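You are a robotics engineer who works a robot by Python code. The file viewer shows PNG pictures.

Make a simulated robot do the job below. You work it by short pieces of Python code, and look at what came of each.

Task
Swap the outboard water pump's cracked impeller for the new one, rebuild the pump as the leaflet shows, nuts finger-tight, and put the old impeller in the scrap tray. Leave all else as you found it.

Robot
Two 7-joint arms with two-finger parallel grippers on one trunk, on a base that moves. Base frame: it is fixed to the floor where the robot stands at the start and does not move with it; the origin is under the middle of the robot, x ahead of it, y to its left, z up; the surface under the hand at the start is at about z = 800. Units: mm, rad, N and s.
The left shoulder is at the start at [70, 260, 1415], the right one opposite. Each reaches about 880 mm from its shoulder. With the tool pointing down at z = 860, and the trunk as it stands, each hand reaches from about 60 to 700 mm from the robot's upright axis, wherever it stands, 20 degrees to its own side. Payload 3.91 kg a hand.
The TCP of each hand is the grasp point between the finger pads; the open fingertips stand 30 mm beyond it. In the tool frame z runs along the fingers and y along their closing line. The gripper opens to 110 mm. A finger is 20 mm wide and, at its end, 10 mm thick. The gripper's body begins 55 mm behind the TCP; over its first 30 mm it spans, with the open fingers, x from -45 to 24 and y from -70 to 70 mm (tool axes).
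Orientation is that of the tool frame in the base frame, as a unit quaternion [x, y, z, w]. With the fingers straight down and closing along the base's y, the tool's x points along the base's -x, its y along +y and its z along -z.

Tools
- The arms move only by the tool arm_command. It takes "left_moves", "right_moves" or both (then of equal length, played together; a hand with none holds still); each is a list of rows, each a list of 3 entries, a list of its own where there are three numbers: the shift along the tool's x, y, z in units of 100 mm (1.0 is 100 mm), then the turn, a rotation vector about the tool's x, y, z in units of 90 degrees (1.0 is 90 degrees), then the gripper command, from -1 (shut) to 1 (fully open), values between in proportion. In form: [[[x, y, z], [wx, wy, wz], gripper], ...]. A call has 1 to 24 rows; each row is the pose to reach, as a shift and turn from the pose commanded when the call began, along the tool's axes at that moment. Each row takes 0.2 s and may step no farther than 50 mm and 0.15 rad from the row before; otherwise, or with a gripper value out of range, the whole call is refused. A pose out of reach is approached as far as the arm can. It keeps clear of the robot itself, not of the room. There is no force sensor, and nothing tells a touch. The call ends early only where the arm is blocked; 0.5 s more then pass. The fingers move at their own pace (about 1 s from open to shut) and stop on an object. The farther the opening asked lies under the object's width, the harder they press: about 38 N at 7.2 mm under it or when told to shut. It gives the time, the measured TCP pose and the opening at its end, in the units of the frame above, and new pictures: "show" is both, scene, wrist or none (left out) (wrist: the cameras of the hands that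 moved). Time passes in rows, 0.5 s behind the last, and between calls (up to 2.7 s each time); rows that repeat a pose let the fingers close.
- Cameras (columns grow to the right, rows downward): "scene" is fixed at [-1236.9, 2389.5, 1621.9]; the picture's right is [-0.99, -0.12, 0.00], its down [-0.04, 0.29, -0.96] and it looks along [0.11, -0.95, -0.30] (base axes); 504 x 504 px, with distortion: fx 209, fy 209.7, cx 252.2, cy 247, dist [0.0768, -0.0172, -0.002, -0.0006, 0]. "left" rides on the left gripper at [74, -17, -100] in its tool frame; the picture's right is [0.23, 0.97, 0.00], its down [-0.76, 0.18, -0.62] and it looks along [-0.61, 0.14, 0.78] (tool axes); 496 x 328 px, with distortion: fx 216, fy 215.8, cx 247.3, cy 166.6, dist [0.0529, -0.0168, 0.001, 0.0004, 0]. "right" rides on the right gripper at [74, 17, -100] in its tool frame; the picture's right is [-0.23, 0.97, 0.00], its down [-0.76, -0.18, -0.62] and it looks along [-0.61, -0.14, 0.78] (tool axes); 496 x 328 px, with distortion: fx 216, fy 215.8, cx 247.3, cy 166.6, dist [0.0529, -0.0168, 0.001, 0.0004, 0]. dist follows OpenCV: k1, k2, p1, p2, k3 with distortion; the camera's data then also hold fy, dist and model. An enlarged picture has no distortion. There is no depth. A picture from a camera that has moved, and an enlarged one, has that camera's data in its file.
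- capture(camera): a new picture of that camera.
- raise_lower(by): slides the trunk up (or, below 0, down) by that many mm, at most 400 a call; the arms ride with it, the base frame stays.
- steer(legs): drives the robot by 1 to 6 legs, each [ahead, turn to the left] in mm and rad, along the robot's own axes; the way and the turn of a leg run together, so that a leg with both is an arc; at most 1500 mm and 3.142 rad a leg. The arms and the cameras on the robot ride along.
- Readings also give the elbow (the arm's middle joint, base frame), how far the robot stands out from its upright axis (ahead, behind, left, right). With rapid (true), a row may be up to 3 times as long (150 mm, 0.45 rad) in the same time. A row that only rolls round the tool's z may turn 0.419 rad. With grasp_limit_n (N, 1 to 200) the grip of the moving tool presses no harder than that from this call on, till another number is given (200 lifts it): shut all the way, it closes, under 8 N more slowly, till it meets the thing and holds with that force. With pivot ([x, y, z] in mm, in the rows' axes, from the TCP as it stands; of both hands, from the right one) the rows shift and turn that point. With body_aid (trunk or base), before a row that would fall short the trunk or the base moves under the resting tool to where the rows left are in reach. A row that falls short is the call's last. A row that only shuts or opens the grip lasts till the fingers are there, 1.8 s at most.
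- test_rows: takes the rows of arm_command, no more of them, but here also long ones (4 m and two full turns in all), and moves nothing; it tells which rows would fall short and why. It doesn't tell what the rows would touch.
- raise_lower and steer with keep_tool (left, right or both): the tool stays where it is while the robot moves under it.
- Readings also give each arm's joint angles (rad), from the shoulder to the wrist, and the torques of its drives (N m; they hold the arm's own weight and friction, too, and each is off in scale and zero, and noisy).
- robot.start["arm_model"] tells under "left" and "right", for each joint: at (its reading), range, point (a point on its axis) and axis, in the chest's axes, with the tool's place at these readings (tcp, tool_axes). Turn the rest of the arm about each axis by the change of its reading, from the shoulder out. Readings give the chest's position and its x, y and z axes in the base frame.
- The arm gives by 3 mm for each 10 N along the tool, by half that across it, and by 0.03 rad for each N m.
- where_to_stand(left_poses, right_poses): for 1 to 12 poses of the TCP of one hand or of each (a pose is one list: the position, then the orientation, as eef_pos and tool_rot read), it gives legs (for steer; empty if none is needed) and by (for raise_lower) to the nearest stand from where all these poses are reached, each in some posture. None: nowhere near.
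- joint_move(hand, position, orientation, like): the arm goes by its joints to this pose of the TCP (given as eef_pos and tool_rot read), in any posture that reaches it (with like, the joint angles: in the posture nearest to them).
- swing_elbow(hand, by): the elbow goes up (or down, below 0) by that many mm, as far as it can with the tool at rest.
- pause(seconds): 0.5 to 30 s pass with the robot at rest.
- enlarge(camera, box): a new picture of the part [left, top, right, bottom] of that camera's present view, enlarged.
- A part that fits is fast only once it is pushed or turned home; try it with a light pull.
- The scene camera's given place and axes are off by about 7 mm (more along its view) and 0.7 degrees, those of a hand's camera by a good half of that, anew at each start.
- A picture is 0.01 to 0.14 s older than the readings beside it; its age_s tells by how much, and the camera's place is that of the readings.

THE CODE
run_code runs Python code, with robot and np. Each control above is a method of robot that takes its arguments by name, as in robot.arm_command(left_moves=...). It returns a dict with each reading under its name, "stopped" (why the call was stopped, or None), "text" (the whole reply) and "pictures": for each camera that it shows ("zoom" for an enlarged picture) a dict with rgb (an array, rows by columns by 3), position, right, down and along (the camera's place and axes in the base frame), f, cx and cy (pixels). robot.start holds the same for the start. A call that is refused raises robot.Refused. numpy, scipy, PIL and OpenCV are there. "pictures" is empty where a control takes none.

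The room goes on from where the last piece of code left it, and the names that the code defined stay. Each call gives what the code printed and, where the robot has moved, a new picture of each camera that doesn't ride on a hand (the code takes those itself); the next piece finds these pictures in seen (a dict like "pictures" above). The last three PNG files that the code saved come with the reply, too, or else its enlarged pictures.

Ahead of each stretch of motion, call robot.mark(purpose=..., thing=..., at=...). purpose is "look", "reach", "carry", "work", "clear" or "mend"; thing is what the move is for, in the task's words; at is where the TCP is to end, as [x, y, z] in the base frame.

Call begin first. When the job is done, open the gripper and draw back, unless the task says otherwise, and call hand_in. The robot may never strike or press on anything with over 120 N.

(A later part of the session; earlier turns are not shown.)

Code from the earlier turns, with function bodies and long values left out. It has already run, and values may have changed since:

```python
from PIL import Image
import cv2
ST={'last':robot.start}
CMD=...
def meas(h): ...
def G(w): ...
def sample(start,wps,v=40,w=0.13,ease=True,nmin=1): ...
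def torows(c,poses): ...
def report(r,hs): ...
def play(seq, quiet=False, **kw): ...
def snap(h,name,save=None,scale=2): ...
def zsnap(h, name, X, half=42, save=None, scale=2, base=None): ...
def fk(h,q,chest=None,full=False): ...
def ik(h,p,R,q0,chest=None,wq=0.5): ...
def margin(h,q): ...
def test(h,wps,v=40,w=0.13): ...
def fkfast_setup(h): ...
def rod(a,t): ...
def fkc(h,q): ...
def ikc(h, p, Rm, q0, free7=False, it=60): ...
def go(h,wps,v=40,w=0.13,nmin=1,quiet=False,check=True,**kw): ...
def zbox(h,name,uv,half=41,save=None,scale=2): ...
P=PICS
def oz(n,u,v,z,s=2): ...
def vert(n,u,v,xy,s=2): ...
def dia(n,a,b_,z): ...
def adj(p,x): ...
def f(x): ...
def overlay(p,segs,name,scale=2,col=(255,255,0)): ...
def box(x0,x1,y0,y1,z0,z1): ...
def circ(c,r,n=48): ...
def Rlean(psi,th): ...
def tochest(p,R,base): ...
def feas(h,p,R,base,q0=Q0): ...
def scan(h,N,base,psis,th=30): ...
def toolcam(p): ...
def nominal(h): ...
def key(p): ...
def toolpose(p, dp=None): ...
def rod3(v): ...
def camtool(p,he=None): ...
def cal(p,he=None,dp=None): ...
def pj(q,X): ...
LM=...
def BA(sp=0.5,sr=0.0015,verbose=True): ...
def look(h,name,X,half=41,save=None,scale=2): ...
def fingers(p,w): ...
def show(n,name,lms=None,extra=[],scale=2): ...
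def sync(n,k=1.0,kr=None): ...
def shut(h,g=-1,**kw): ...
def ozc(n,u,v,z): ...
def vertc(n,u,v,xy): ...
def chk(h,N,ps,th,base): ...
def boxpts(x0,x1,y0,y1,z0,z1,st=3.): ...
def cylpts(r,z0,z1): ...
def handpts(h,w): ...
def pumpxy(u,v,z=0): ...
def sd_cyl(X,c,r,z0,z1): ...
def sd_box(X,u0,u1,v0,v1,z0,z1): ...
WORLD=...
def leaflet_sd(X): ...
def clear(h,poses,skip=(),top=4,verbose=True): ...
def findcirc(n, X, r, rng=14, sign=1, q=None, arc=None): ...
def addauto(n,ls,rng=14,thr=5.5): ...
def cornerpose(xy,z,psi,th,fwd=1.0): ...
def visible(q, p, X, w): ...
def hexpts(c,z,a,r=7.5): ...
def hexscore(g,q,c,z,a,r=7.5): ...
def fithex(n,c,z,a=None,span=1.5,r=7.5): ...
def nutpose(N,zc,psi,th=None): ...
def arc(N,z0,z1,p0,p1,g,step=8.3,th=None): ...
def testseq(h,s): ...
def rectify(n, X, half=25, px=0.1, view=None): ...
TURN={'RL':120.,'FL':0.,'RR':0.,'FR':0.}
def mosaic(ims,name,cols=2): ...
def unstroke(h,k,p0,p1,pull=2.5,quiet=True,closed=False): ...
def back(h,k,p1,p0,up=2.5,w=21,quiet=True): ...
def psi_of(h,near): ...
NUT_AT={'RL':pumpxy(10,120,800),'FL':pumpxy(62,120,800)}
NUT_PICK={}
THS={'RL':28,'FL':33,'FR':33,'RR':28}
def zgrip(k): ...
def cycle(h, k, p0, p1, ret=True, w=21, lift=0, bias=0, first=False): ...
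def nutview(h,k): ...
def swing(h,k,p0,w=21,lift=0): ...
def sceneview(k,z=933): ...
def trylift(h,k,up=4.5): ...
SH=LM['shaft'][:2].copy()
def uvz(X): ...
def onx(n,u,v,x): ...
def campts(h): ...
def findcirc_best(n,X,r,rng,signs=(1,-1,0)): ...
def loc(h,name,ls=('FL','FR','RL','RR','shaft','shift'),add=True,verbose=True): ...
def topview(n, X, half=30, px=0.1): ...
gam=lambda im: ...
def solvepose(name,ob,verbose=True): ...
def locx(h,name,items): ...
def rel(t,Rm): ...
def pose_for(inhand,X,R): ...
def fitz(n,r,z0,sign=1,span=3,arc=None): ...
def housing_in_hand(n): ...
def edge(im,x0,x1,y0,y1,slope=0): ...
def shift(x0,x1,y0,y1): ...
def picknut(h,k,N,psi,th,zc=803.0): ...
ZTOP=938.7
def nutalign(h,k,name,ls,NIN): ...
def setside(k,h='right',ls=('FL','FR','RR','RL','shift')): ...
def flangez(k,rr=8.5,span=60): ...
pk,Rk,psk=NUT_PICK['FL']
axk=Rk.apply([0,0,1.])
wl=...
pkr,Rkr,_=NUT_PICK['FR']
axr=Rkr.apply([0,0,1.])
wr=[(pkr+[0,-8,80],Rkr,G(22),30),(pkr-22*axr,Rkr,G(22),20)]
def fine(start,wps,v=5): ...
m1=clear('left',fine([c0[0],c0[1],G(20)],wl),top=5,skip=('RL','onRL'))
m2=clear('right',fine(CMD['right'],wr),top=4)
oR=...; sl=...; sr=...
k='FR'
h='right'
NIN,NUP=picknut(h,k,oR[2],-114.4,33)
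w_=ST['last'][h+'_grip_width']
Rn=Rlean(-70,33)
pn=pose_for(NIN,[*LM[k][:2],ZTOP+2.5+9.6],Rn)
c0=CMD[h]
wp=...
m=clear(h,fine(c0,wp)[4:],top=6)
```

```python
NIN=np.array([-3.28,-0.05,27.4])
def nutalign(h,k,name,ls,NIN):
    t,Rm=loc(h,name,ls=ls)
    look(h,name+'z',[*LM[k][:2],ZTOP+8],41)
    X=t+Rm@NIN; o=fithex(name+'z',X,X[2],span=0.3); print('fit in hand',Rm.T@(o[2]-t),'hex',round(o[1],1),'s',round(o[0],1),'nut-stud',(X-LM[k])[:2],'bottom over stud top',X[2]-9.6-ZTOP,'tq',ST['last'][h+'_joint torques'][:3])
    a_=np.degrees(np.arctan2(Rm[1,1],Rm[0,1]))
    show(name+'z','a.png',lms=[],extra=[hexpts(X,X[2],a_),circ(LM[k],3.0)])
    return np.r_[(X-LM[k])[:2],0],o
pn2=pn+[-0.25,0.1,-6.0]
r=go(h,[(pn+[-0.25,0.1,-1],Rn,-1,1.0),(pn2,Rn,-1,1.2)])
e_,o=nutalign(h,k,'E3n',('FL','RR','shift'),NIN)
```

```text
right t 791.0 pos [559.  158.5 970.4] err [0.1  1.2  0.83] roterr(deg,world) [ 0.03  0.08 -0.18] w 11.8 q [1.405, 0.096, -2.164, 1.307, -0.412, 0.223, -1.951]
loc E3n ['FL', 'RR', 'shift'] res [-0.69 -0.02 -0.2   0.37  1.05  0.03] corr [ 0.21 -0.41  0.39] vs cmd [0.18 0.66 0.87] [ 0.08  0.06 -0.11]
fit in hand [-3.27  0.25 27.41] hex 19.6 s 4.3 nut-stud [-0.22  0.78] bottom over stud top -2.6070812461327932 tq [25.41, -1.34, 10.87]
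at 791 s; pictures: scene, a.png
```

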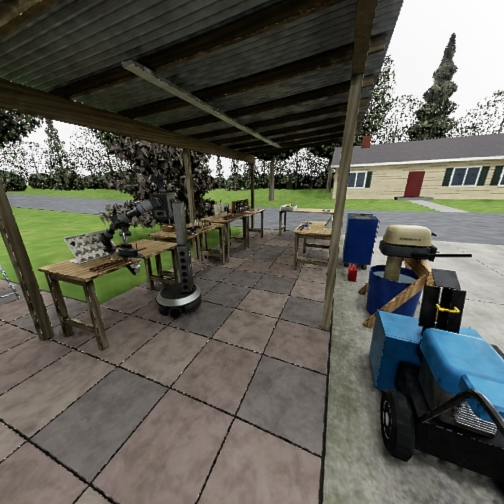

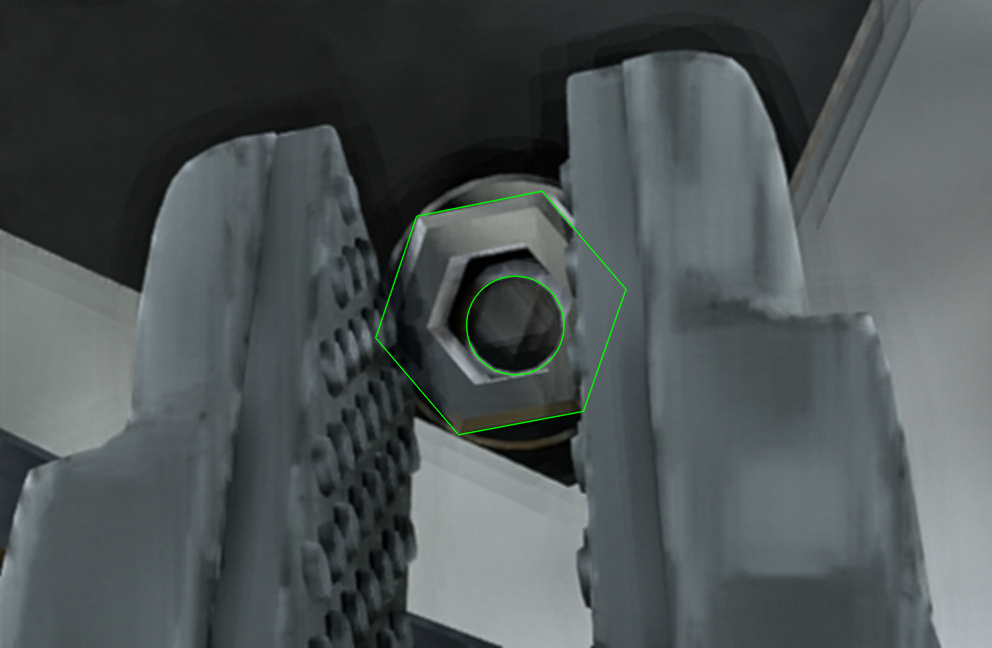

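```python
TURN[k]=1411
p_,R_=nutpose(LM[k],zgrip(k)+0.2,-70,33); print(p_-CMD[h][0]); 
p_[:2]=CMD[h][0][:2]+[0.1,-0.4]
robot.mark(purpose='work',thing='nut',at=[float(x) for x in p_])
r=go(h,[(p_,R_,-1,1.8)]); print(r[h+'_joint torques'])
ims=[nutview(h,k)]
r=cycle(h,k,-70,-130,ret=True,bias=0.2,first=True); ims.append(nutview(h,k))
r=cycle(h,k,-70,-130,ret=True,bias=-0.5)
r=cycle(h,k,-70,-130,ret=False,bias=-0.3); ims.append(nutview(h,k))
trylift(h,k,3.5); ims.append(nutview(h,k))
mosaic(ims,'a.png')
```

```text
[-0.14  1.24 -5.76]
right t 792.3 pos [559.7 157.9 966. ] err [0.7  1.   2.19] roterr(deg,world) [ 0.12  0.02 -0.21] w 11.8 q [1.395, 0.094, -2.168, 1.295, -0.405, 0.225, -1.96]
[25.58, 0.13, 9.34, 0.04, 0.47, 0.16, -0.07]
FR turns 3.92 t 792.3 hex 20.9 s 4.3 nut in tool [-4.   -0.1  28.38] w 11.8 err [0.55 0.34 1.82]
FR turns 3.75 t 797.0 hex 21.9 s 5.9 nut in tool [-4.99 -0.55 26.13] w 20.7 err [1.22 0.46 0.72]
FR turns 3.42 t 804.0 hex 20.7 s 5.1 nut in tool [-5.78 -0.21 26.34] w 11.9 err [1.06 1.08 1.57]
FR turns 3.42 lift -0.4 of 3.5 tq 22.78 26.52 w 11.9
FR turns 3.42 t 804.6 hex 21.0 s 5.3 nut in tool [-5.54 -0.09 25.95] w 11.9 err [ 0.6   1.81 -2.35]
at 805 s; pictures: scene, a.png
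```

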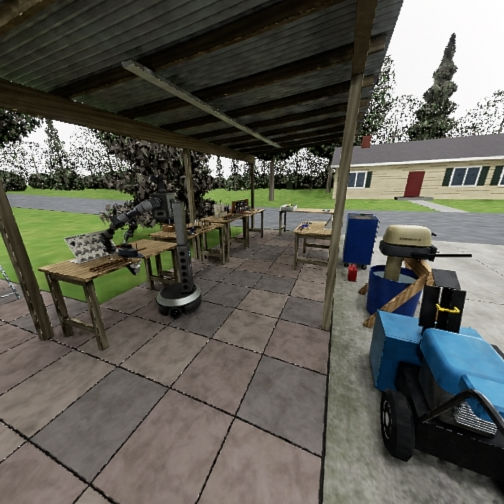

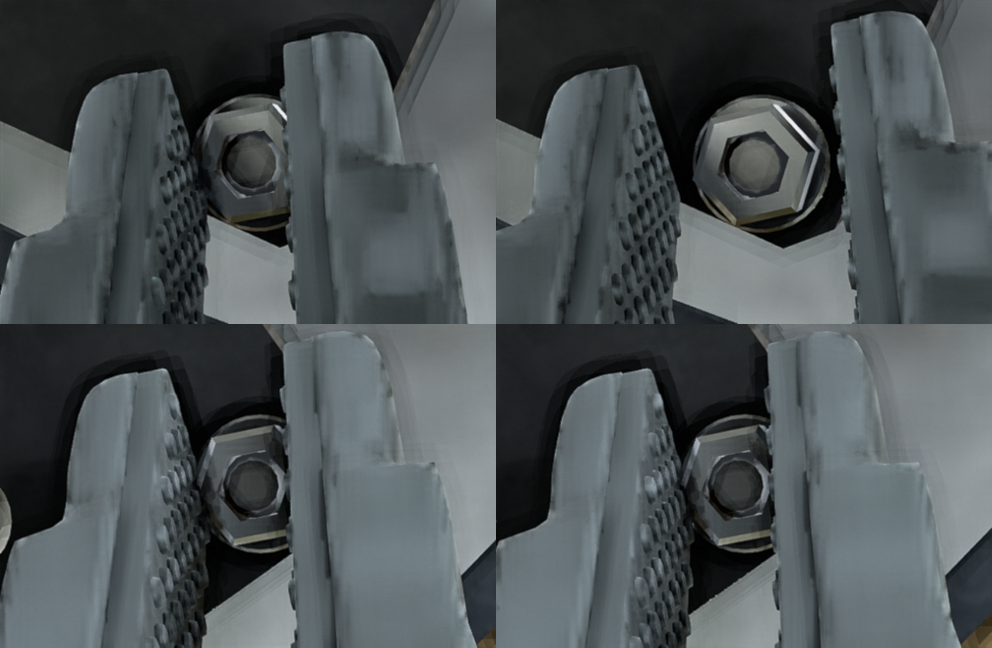

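```python
def relax_swing(h,k,p1,p0,w=21):
    p,R=nutpose(LM[k],zgrip(k),p1,THS[k]); g=G(w)
    return play({h:[(p,R,-1),(p,R,g)]+arc(LM[k],zgrip(k),zgrip(k),p1,p0,g,8.58,THS[k])},quiet=True)
r=relax_swing(h,k,-130,-70)
ims=[]
for i in range(4,22):
    r=cycle(h,k,-70,-130,ret=(i<21))
    if r['stopped']: break
    if i in (9,15,19,21): ims.append(nutview(h,k))
print(r[h+'_joint torques']); mosaic(ims,'a.png')
```

```text
FR turns 2.42 t 832.8 hex 19.8 s 6.0 nut in tool [-5.8  -0.89 25.68] w 20.6 err [-0.47  1.97  0.75]
FR turns 1.42 t 858.2 hex 18.8 s 6.3 nut in tool [-5.28  0.14 24.96] w 20.6 err [ 0.14  0.6  -0.12]
FR turns 0.75 t 876.1 hex 19.8 s 5.9 nut in tool [-6.05 -0.38 24.85] w 20.6 err [0.15 1.76 0.21]
FR turns 0.42 t 882.9 hex 18.9 s 5.0 nut in tool [-5.99 -0.13 25.7 ] w 12.3 err [1.16 1.62 0.82]
[20.35, -1.15, 7.79, 3.61, -0.29, 0.44, 0.11]
at 883 s; pictures: scene, a.png
```

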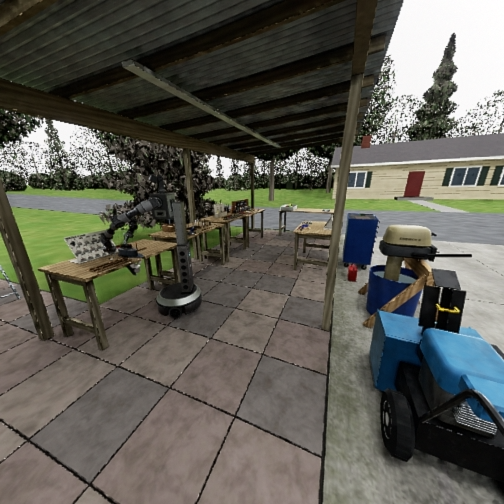

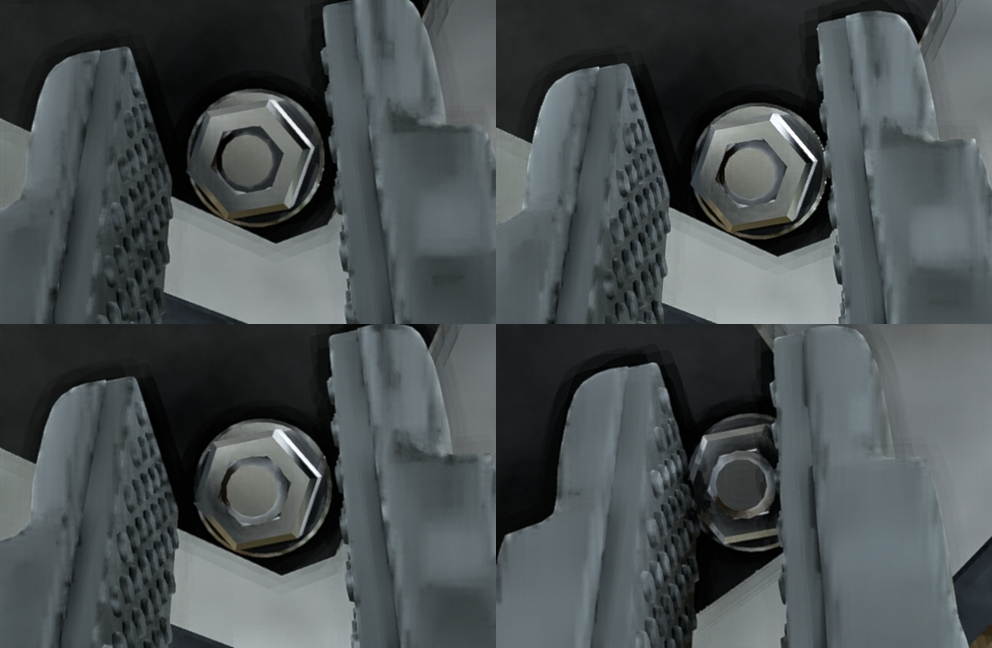

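```python
def hexlag(h,k):
    look(h,'tmpz',[*LM[k][:2],zgrip(k)+6.7],41); o=fithex('tmpz',LM[k],zgrip(k)+6.7,span=1.8); t,Rm=toolpose(P['tmpz'])
    a_=np.degrees(np.arctan2(Rm[1,1],Rm[0,1])); lag=(o[1]-a_+15)%60-15; r=ST['last']
    print(k,'psi %.0f hex %.1f lag %.1f s %.1f'%(a_-90,o[1],lag,o[0]),'w',r[h+'_grip_width'],'tq',r[h+'_joint torques'],'err',t-CMD[h][0])
    return lag,r[h+'_grip_width'],P['tmpz']['rgb']
def endstrokes(h,k,p0,p1,nmax=4,bias=0.3):
    ims=[]
    for i in range(nmax):
        r=swing(h,k,p0)
        if r['stopped']: return ims
        r=cycle(h,k,p0,p0-25,ret=False,bias=bias); lag,w,im=hexlag(h,k); ims.append(im)
        if r['stopped'] or (lag>14 and w>12.6): return ims
        r=cycle(h,k,p0-25,p1,ret=False,first=True,bias=bias); lag,w,im=hexlag(h,k); ims.append(im)
        if r['stopped'] or (lag>9 and w>12.4): return ims
    return ims
ims=endstrokes(h,k,-70,-130,3); print(TURN[k]); mosaic(ims,'a.png')
```

```text
FR psi -95 hex 56.5 lag 1.8 s 4.5 w 12.4 tq [25.48, 0.36, 9.72, 1.98, 0.45, 0.03, 0.06] err [-0.1   0.72  0.49]
FR psi -130 hex 18.6 lag -1.2 s 5.0 w 12.4 tq [22.69, -2.26, 9.99, 3.9, 0.36, 0.4, 0.08] err [ 0.63  0.71 -0.35]
FR psi -95 hex 56.0 lag 1.2 s 4.2 w 12.1 tq [23.6, 1.93, 8.26, 2.08, -0.41, 0.09, 0.06] err [0.76 1.51 0.3 ]
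FR psi -130 hex 19.6 lag -0.5 s 5.3 w 12.1 tq [21.29, -0.08, 7.65, 2.32, -0.29, 0.2, 0.17] err [1.7  1.37 0.8 ]
FR psi -95 hex 55.7 lag 0.8 s 4.3 w 12.2 tq [23.8, -0.68, 9.97, 2.36, 0.69, 0.31, -0.04] err [-0.79  0.59  0.62]
FR psi -130 hex 21.2 lag 1.4 s 5.2 w 12.2 tq [22.07, -2.08, 9.64, 3.63, 0.4, 0.27, 0.2] err [ 0.69  0.03 -0.25]
-29
at 899 s; pictures: scene, a.png
```

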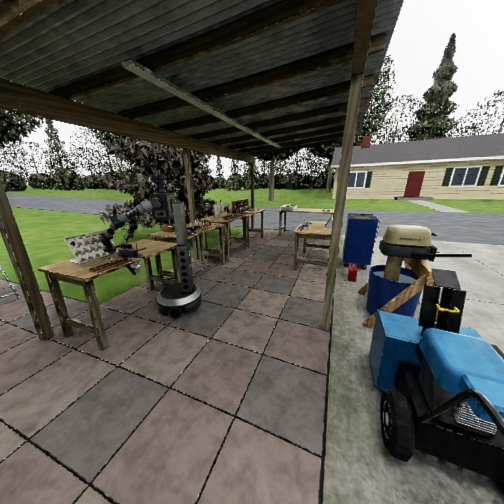

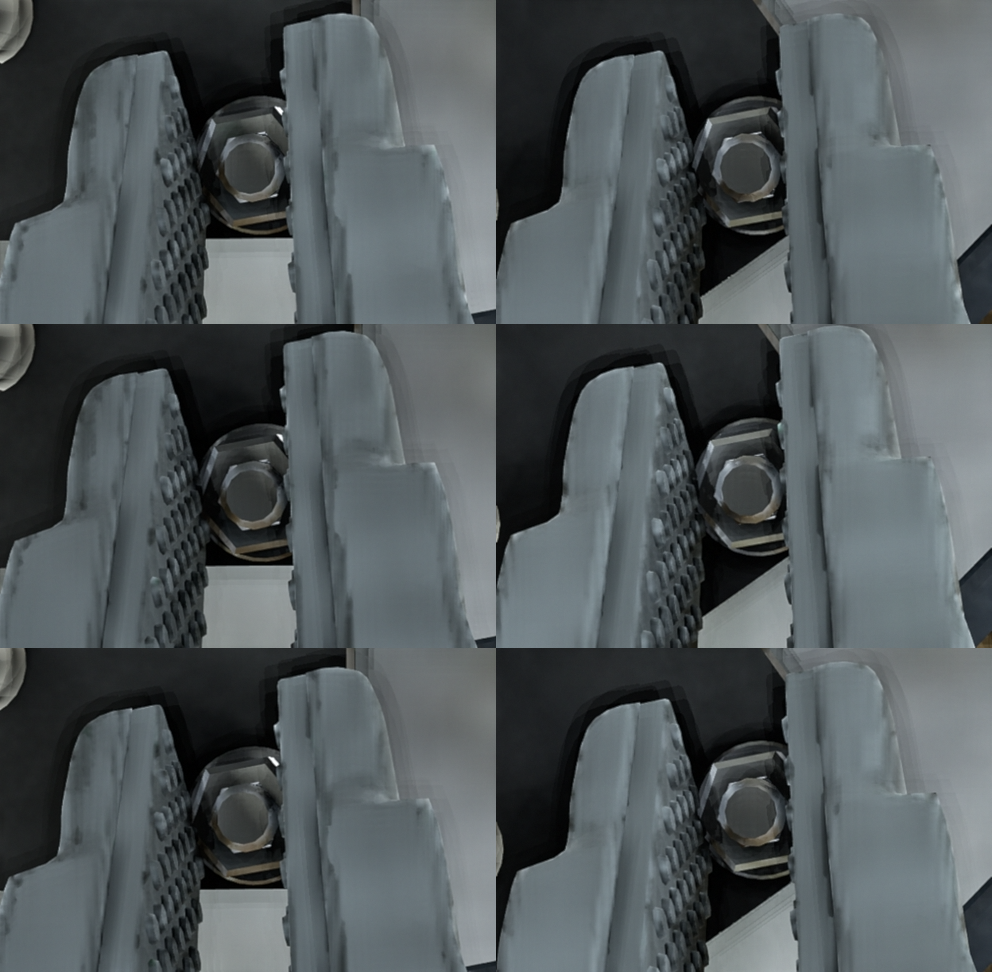

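```python
ims=endstrokes(h,k,-70,-130,3,bias=0.6); print(TURN[k]); mosaic(ims,'a.png')
```

```text
FR psi -95 hex 3.7 lag 8.5 s 4.9 w 12.8 tq [23.96, -0.63, 9.59, 2.02, 0.43, 0.44, 0.37] err [0.82 1.43 0.3 ]
FR psi -130 hex 55.6 lag 35.7 s 5.1 w 13.9 tq [22.68, -1.22, 10.6, 3.81, 0.29, 0.02, 0.13] err [ 0.47  0.7  -0.24]
-89
at 904 s; pictures: scene, a.png
```

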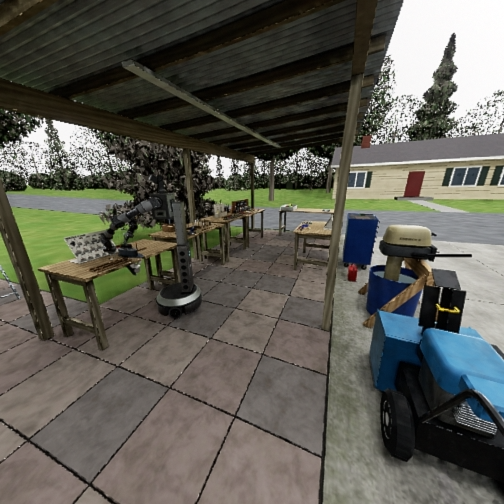

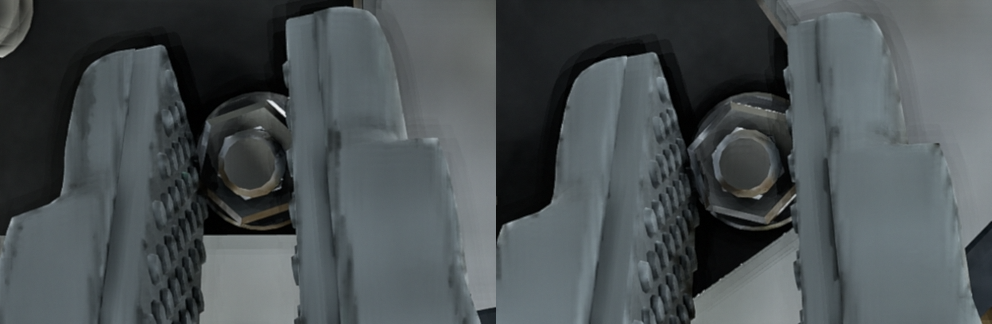

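```python
WORLD['onFR']=('c',LM['FR'][:2],8.5,925,935); ST['held_right']=0
c0=CMD['right']; pW2=np.array([562,38,990.]); RW2=Rlean(-110,45)
wr=[(c0[0]+[-2,-6,18],c0[1],G(21),10),(np.array([555,95,992.]),Rlean(-120,38),G(24),30),(pW2,RW2,G(24),25)]
m2=clear('right',fine([c0[0],c0[1],G(21)],wr),top=5,skip=('FR','onFR'))
look('left','F0',[*NUT_AT['FL'][:2],809.6],41); oL=fithex('F0',NUT_AT['FL'],809.6,span=3); print(oL)
show('F0','b.png',lms=[],extra=[hexpts(oL[2],809.6,oL[1])])
psi=oL[1]+90; psi=114+(psi-114+30)%60-30; print(psi)
if m2>2 and oL[0]>5.5:
    robot.mark(purpose='clear',thing='nut',at=[float(x) for x in pW2])
    r=shut('right',G(21)); r=go('right',wr)
    k='FL'; h='left'
    NIN,NUP=picknut(h,k,oL[2],psi,33,zc=802.6); print(NIN,NUP)
```

```text
clear right [('housing', (5.8, 'tip', 0)), ('shaft', (10.8, 'finger', 0)), ('FL', (19.4, 'tip', 0)), ('shift', (32.6, 'tip', 0)), ('base', (36.0, 'tip', 0))]
(np.float64(6.362644727558581), np.float64(24.25569738611799), array([617.  , 298.38, 809.6 ]))
114.25569738611799
right t 905.2 pos [548.5 161.  958.6] err [ 0.33  0.59 -0.71] roterr(deg,world) [ 0.02 -0.15 -0.32] w 20.8 q [1.255, 0.096, -1.965, 1.569, -0.641, -0.695, -1.004]
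right t 907.3 pos [561.7  39.6 989.6] err [-0.3  1.6 -0.4] roterr(deg,world) [ 0.06 -0.22 -0.36] w 23.8 q [1.293, 0.56, -2.115, 1.854, -0.084, -0.445, -1.721]
left t 909.6 pos [611.7 308.5 835.7] err [-0.88  0.31  2.49] roterr(deg,world) [ 0.22 -0.01  0.28] w 11.9 q [1.073, 0.274, -2.086, 0.688, -0.321, 0.499, -2.185]
hex (np.float64(4.265623135255187), np.float64(25.119527056560568), array([617.46, 297.98, 809.6 ])) tool err [-0.99  1.41  1.83] corner z 804.3931623312747
[-2.81 -0.44 28.43] [ 0.54 -0.   -0.84]
at 910 s; pictures: scene, b.png, a.png
```

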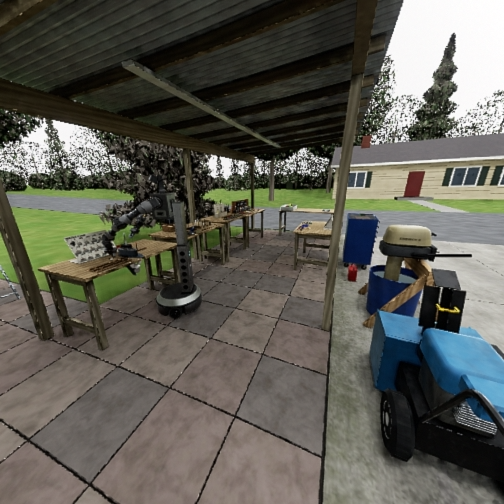

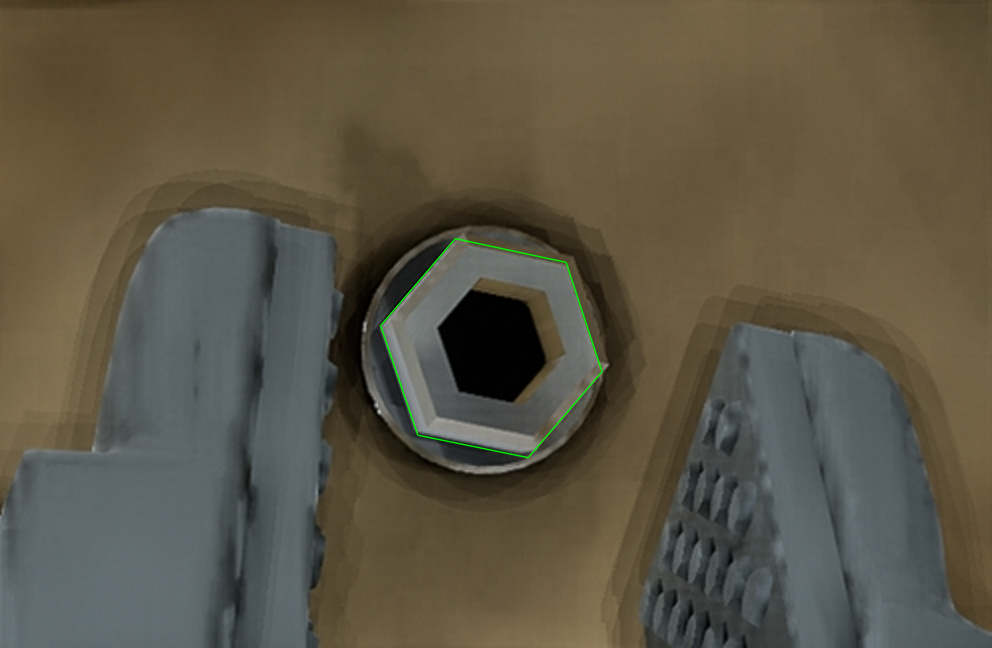

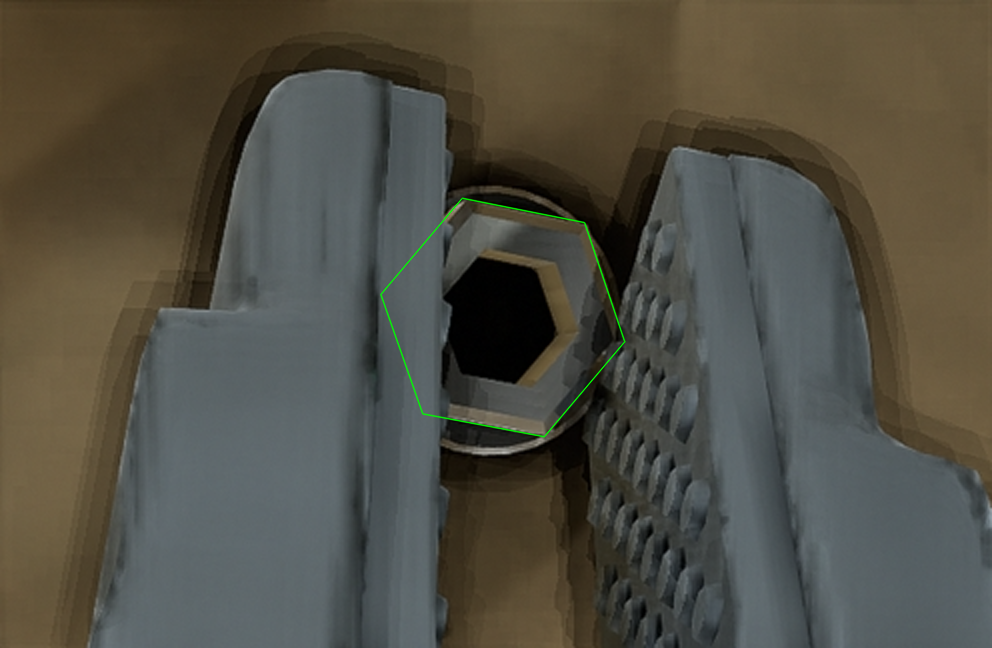

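```python
NIN=np.array([-2.81,-0.25,28.43])
WORLD.pop('nFL',None); ST['held_left']=12
Rn=Rlean(114,33); pn=pose_for(NIN,[*LM[k][:2],ZTOP+2.2+9.6],Rn); c0=CMD[h]
wp=[(c0[0]+[0,0,30],c0[1],-1,20),(np.array([590,280,955.]),Rn,-1,40),(pn+[8,20,19],Rn,-1,25),(pn+[1,1,7],Rn,-1,10),(pn,Rn,-1,1.6)]
m=clear(h,fine(c0,wp)[4:],top=6); print(pn)
if m>2:
    robot.mark(purpose='carry',thing='nut',at=[float(x) for x in pn])
    r=go(h,wp)
    e_,o=nutalign(h,k,'F2n',('FR','RL','RR','shift'),NIN)
    snap('right','F2r','b.png')
```

```text
clear left [('FL', (7.7, 'tip', 41)), ('shaft', (9.6, 'body', 41)), ('housing', (20.1, 'tip', 41)), ('onFR', (24.6, 'tip', 41)), ('table', (24.7, 'tip', 0)), ('FR', (24.7, 'tip', 41))]
[559.79 219.07 975.87]
left t 912.8 pos [560.3 219.  975.9] err [ 0.51 -0.07  0.03] roterr(deg,world) [-0.31  0.26  0.07] w 11.9 q [1.349, 0.485, -2.004, 1.56, -0.487, 0.003, -1.922]
loc F2n ['FR', 'shift'] res [ 0.7   0.42 -0.39 -0.6 ] corr [-0.12 -0.4   0.44] vs cmd [-0.57 -0.11  0.55] [-0.09  0.22  0.21]
fit in hand [-2.75  0.01 28.47] hex 26.0 s 3.9 nut-stud [-0.62 -0.14] bottom over stud top 2.748850199847766 tq [20.42, -1.07, 7.81]
at 913 s; pictures: scene, a.png, b.png
```

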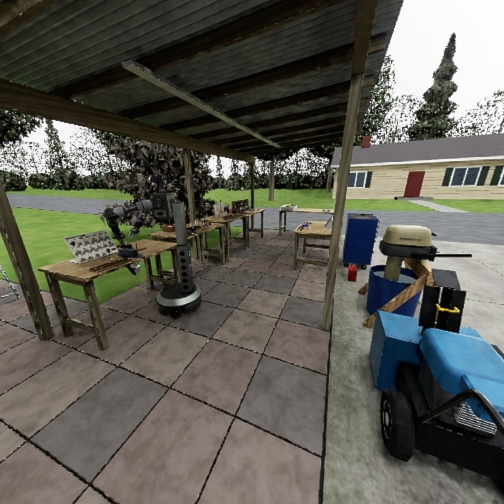

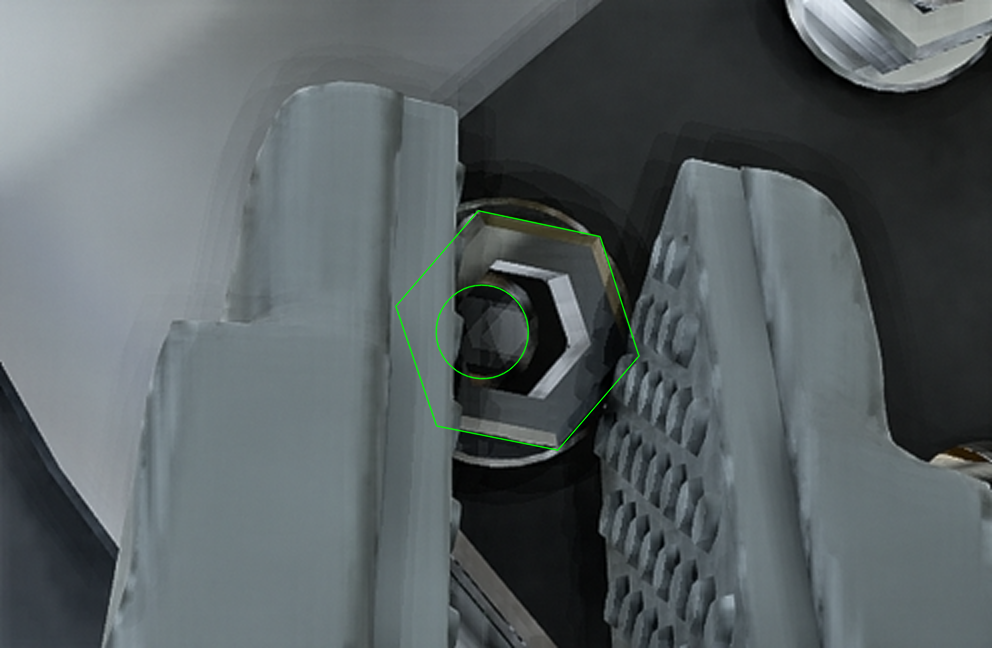

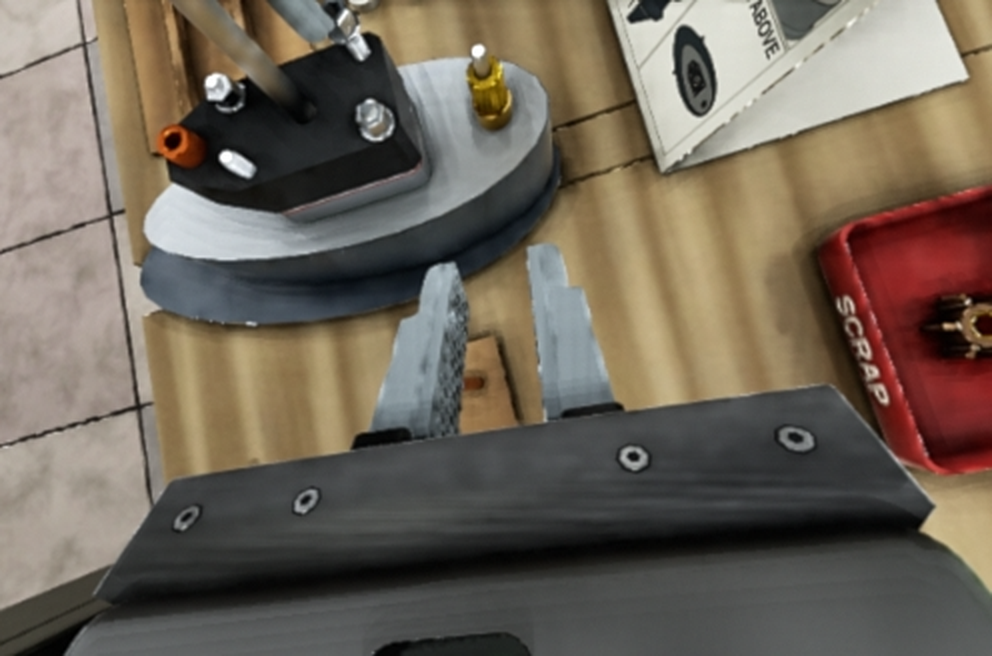

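```python
NIN=np.array([-2.8,-0.1,28.45])
r=go(h,[(pn+[0.6,0.2,-1],Rn,-1,1.0),(pn+[0.6,0.2,-5.8],Rn,-1,1.2)])
e_,o=nutalign(h,k,'F3n',('FR','RL','RR','shift'),NIN)
setside('FL',ls=('FR','RR','RL','shift')); TURN[k]=1440; Image.fromarray(flangez(k)).save('c.png'); Image.fromarray(cv2.resize(P['tmpf']['rgb'],None,fx=2,fy=2)).save('b.png')
```

```text
left t 914.5 pos [561.2 219.9 970.1] err [0.81 0.63 0.03] roterr(deg,world) [-0.31  0.26  0.07] w 11.9 q [1.337, 0.48, -2.005, 1.545, -0.478, 0.007, -1.932]
loc F3n ['FR', 'shift'] res [ 0.99  0.39 -0.17 -0.43] corr [-0.88 -0.71  0.54] vs cmd [-0.54  0.02  0.25] [-0.11  0.2   0.23]
fit in hand [-2.74 -0.41 28.49] hex 26.1 s 3.9 nut-stud [-0.11  0.11] bottom over stud top -3.361252888289755 tq [20.49, -0.8, 7.78]
loc tmpL ['FR', 'RR', 'RL', 'shift'] res [ 1.5   1.14 -0.8   0.03 -0.37 -0.24 -0.76 -1.22] corr [-0.17  0.29  0.73] vs cmd [-0.29  2.12 -0.07] [-0.01 -0.23 -0.15]
at 915 s; pictures: scene, a.png, c.png, b.png
```

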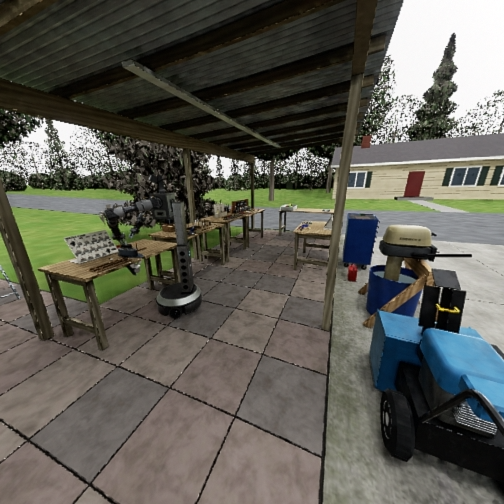

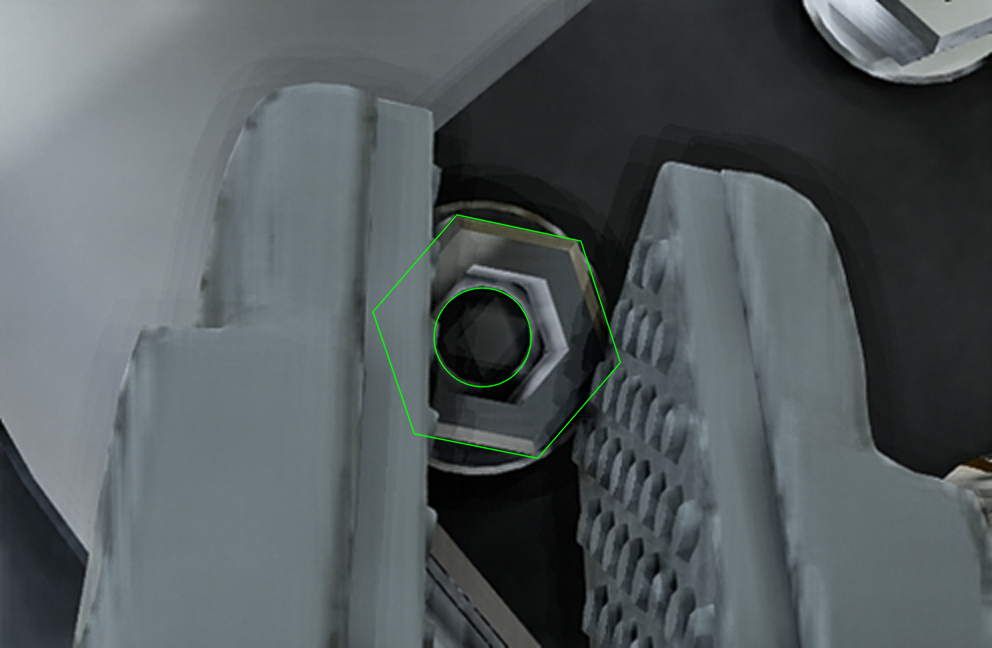

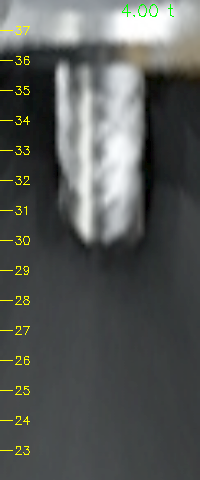

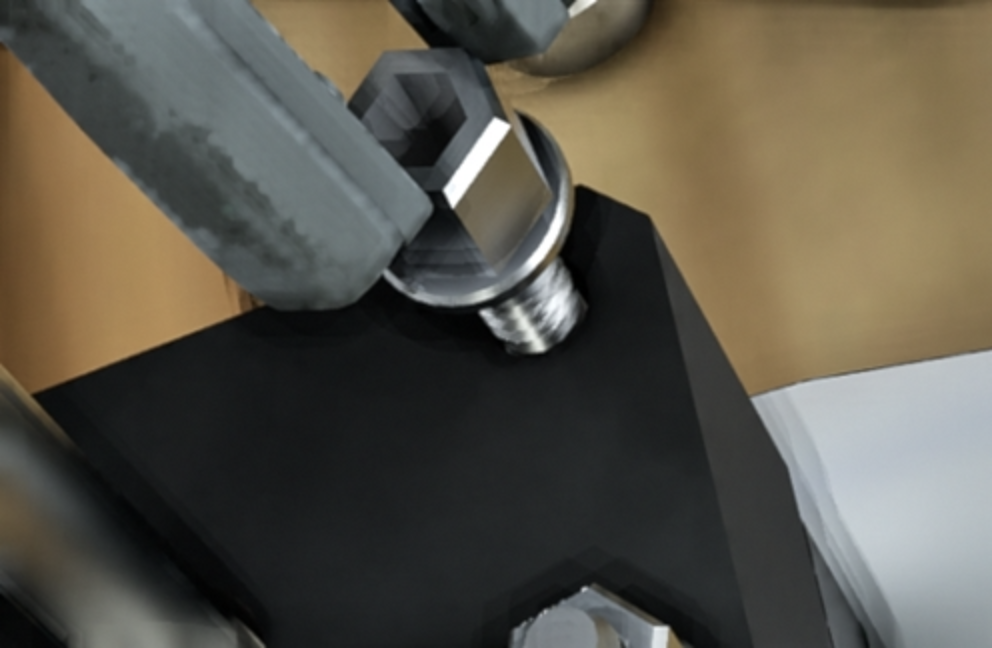

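```python
TURN[k]=1440
p_=CMD[h][0]+[0,0,-6.1]; b_=p_[2]-nutpose(LM[k],zgrip(k),114,33)[0][2]; print('bias',b_, nutpose(LM[k],zgrip(k),114,33)[0]-p_)
robot.mark(purpose='work',thing='nut',at=[float(x) for x in p_])
r=go(h,[(p_,Rn,-1,1.8)]); print(r[h+'_joint torques'])
pics=[flangez(k)]
r=cycle(h,k,114,54,ret=True,bias=b_,first=True); pics.append(flangez(k)); ims=[nutview(h,k)]
for i in range(3):
    r=cycle(h,k,114,54,ret=True,bias=-0.3)
    if r['stopped']: break
    pics.append(flangez(k))
ims.append(nutview(h,k))
mosaic(ims,'a.png'); mosaic(pics,'c.png',cols=len(pics))
```

```text
bias 0.2673325465676726 [ 0.59 -2.27 -0.27]
left t 915.7 pos [561.  218.7 967.3] err [ 0.61 -0.57  3.33] roterr(deg,world) [-0.15  0.16  0.22] w 11.8 q [1.328, 0.476, -2.007, 1.532, -0.473, 0.009, -1.939]
[18.06, -1.21, 6.26, 0.66, 0.83, -0.11, -0.06]
FL turns 3.83 t 919.3 hex 24.1 s 5.6 nut in tool [-3.82 -0.53 27.94] w 20.6 err [-1.01  0.55  1.61]
FL turns 3.33 t 933.2 hex 22.7 s 5.3 nut in tool [-3.36 -1.15 26.54] w 20.8 err [-1.7  -0.22  0.22]
at 933 s; pictures: scene, a.png, c.png
```

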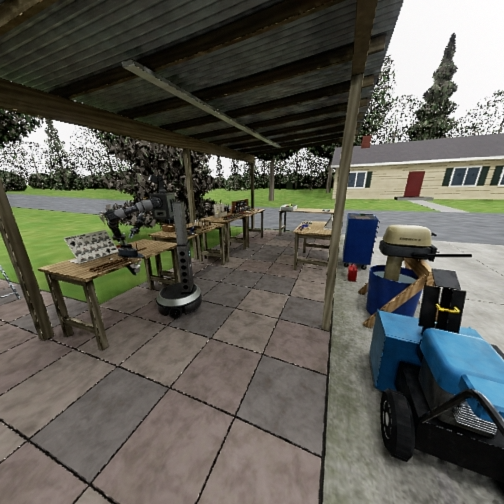

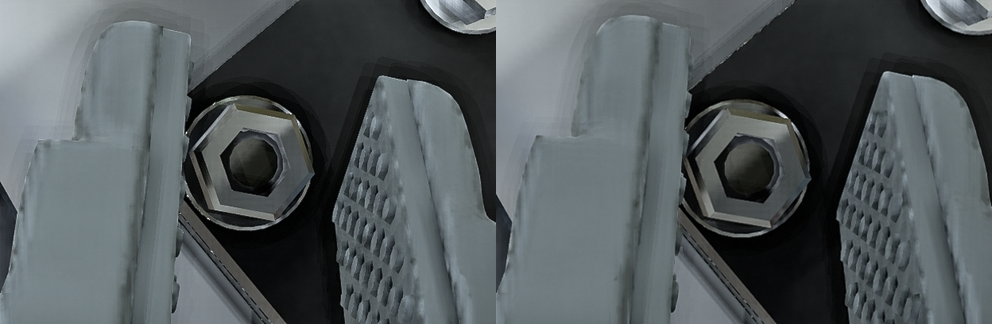

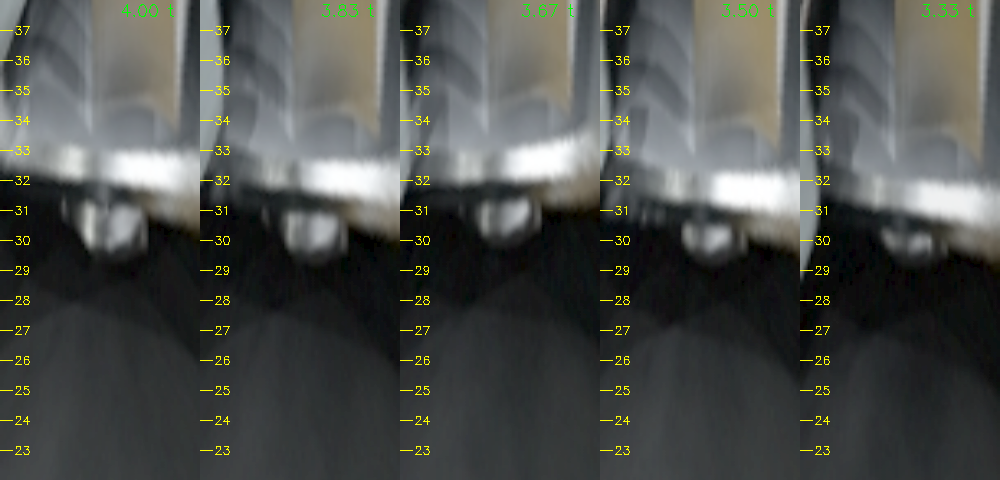

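```python
pics=[]
for i in range(5,24):
    r=cycle(h,k,114,54,ret=(i<23),bias=0.2)
    if r['stopped']: break
    if i in (10,16,22): pics.append(flangez(k)); nutview(h,k)
lag,w_,im=hexlag(h,k); ims=[im]
if not r['stopped'] and not (lag>9 and w_>12.4):
    ims+=endstrokes(h,k,114,54,3,bias=0.3)
pics.append(flangez(k)); print(TURN[k])
mosaic(ims,'a.png'); mosaic(pics,'c.png',cols=len(pics))
```

```text
FL turns 2.33 t 959.4 hex 23.9 s 5.8 nut in tool [-4.69 -1.07 26.58] w 20.8 err [-1.56  0.73  0.97]
FL turns 1.33 t 985.4 hex 23.2 s 5.3 nut in tool [-4.47 -1.46 25.41] w 21.0 err [-0.72 -0.33 -0.14]
FL turns 0.33 t 1011.2 hex 25.6 s 5.6 nut in tool [-4.63 -0.6  26.59] w 21.1 err [ 0.16 -0.94  0.95]
FL psi 54 hex 21.5 lag -2.4 s 4.1 w 12.0 tq [25.29, -2.78, 5.0, -2.16, 0.41, 0.58, 0.1] err [-0.25 -0.3   0.12]
FL psi 89 hex 59.9 lag 0.7 s 5.0 w 12.1 tq [22.75, -0.58, 8.54, 1.56, 1.15, 0.47, 0.04] err [-0.34  0.02  0.26]
FL psi 54 hex 21.5 lag -2.5 s 4.3 w 12.1 tq [25.48, -2.11, 6.13, -1.96, 0.57, 1.08, 0.02] err [-1.26  0.22 -0.09]
FL psi 90 hex 1.0 lag 1.5 s 4.8 w 12.0 tq [20.28, -1.36, 6.11, 1.66, 0.43, 0.3, -0.18] err [-0.07  0.08  0.95]
FL psi 54 hex 52.0 lag 27.6 s 4.7 w 13.7 tq [22.17, -2.71, 4.2, -1.34, 0.52, 0.24, -0.16] err [-0.23 -0.19  0.94]
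-60
at 1025 s; pictures: scene, a.png, c.png
```

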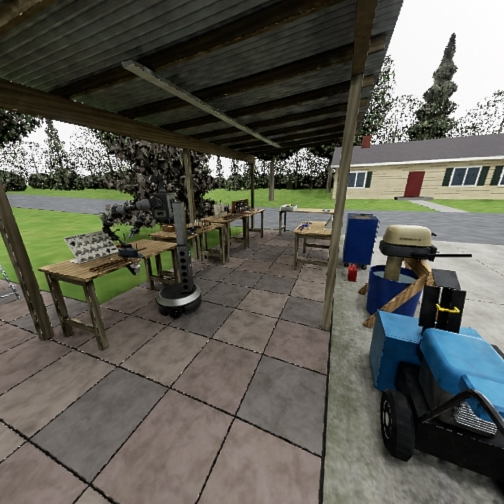

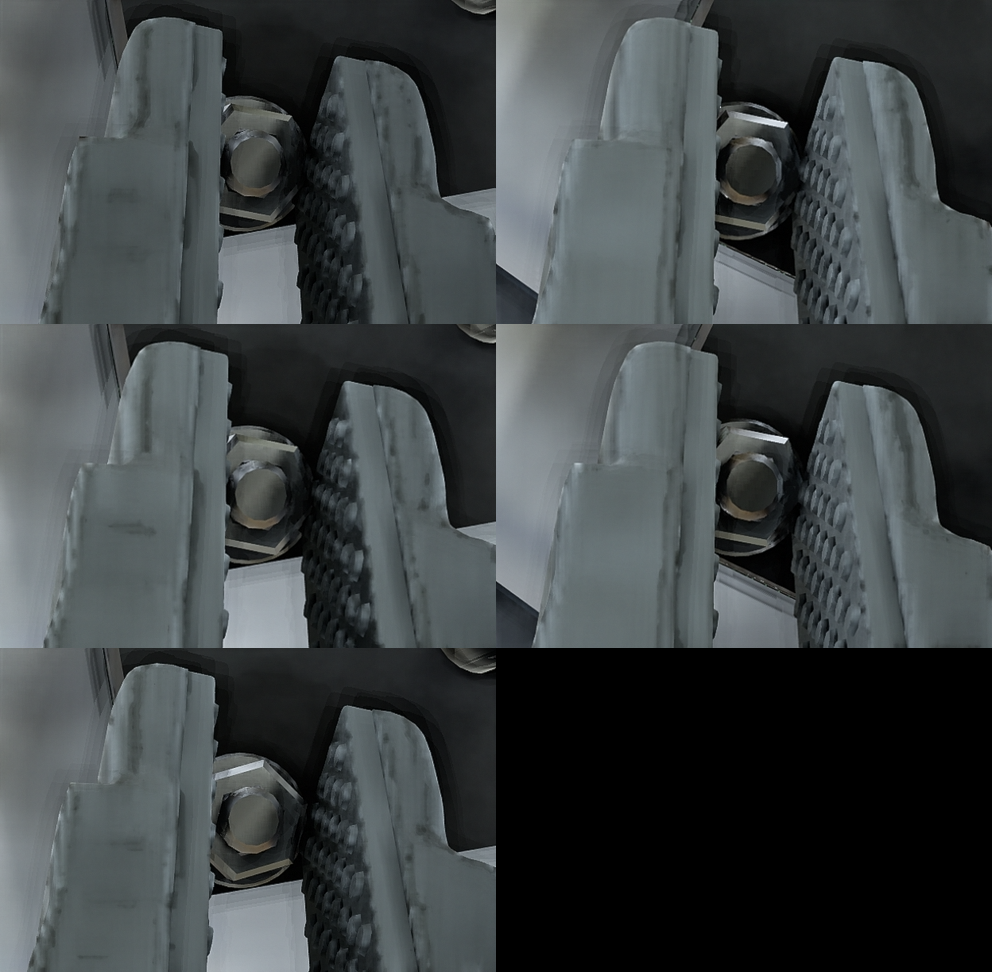

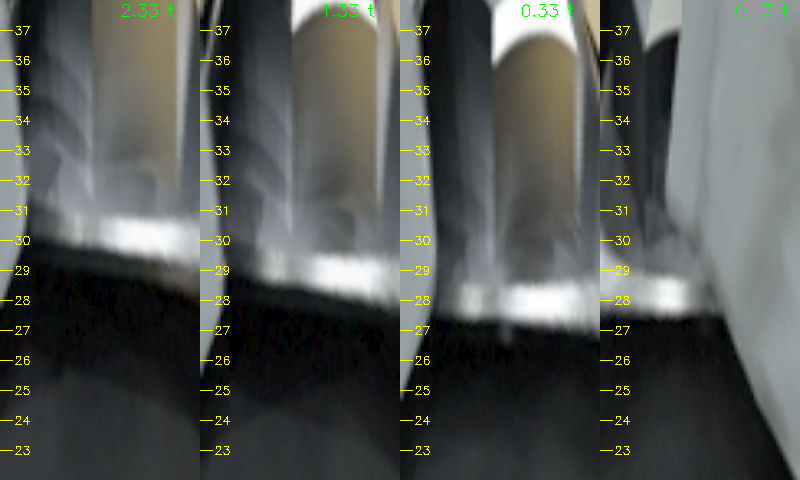

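```python
WORLD['onFL']=('c',LM['FL'][:2],8.5,925,935); ST['held_left']=0
c0=CMD['left']; pk,Rk,psk=NUT_PICK['RR']; axk=Rk.apply([0,0,1.])
wl=[(c0[0]+[2,3,17],c0[1],G(22),10),(np.array([592,275,975.]),Rlean(88,33),G(22),30),(np.array([608,350,915.]),Rlean(135,33),G(22),40),(pk-22*axk,Rk,G(22),25)]
m1=clear('left',fine([c0[0],c0[1],G(21)],wl),top=6,skip=('FL','onFL'))
if m1>2:
    robot.mark(purpose='clear',thing='nut',at=[float(x) for x in wl[0][0]])
    r=shut('left',G(21))
    robot.mark(purpose='reach',thing='nut',at=[float(x) for x in pk])
    r=go('left',wl)
    look('left','G0',[*NUT_AT['RR'][:2],809.6],41); oL=fithex('G0',NUT_AT['RR'],809.6,span=3); print(oL,toolpose(P['G0'])[0]-CMD['left'][0])
    show('G0','b.png',lms=[],extra=[hexpts(oL[2],809.6,oL[1])])
    psi=oL[1]+90; psi=150+(psi-150+30)%60-30; print(psi)
    k='RR'; h='left'
    if oL[0]>5.5 and abs(psi-150)<10:
        NIN,NUP=picknut(h,k,oL[2],psi,33,zc=802.2); print(NIN,NUP)
```

```text
clear left [('housing', (5.6, 'tip', 0)), ('shaft', (12.6, 'tip', 0)), ('nRR', (15.3, 'tip', 52)), ('onFR', (16.7, 'tip', 0)), ('FR', (20.2, 'tip', 0)), ('table', (21.7, 'tip', 52))]
left t 1027.0 pos [572.5 216.8 959.7] err [0.82 0.92 0.69] roterr(deg,world) [-0.25  0.19  0.41] w 20.8 q [1.377, 0.051, -2.269, 0.806, -0.819, 0.883, -3.0]
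left t 1030.9 pos [611.3 358.1 851.8] err [ 1.14 -0.73 -0.46] roterr(deg,world) [-0.11 -0.05  0.11] w 21.8 q [0.934, 0.522, -1.611, 1.065, -0.417, -0.101, -1.958]
(np.float64(6.471287351779547), np.float64(59.80734433664621), array([629.93, 347.92, 809.6 ])) [ 0.58 -0.35 -0.18]
149.80734433664622
left t 1033.1 pos [620.6 353.5 833. ] err [-0.03  0.17  0.19] roterr(deg,world) [-0.24 -0.13  0.28] w 11.9 q [0.918, 0.454, -1.621, 0.937, -0.394, -0.047, -1.983]
hex (np.float64(4.291306266460831), np.float64(59.17441175634866), array([629.08, 348.36, 809.6 ])) tool err [-1.42  0.17  0.28] corner z 802.505582544863
[-3.55 -0.47 25.74] [ 0.55  0.   -0.84]
at 1033 s; pictures: scene, b.png, a.png
```

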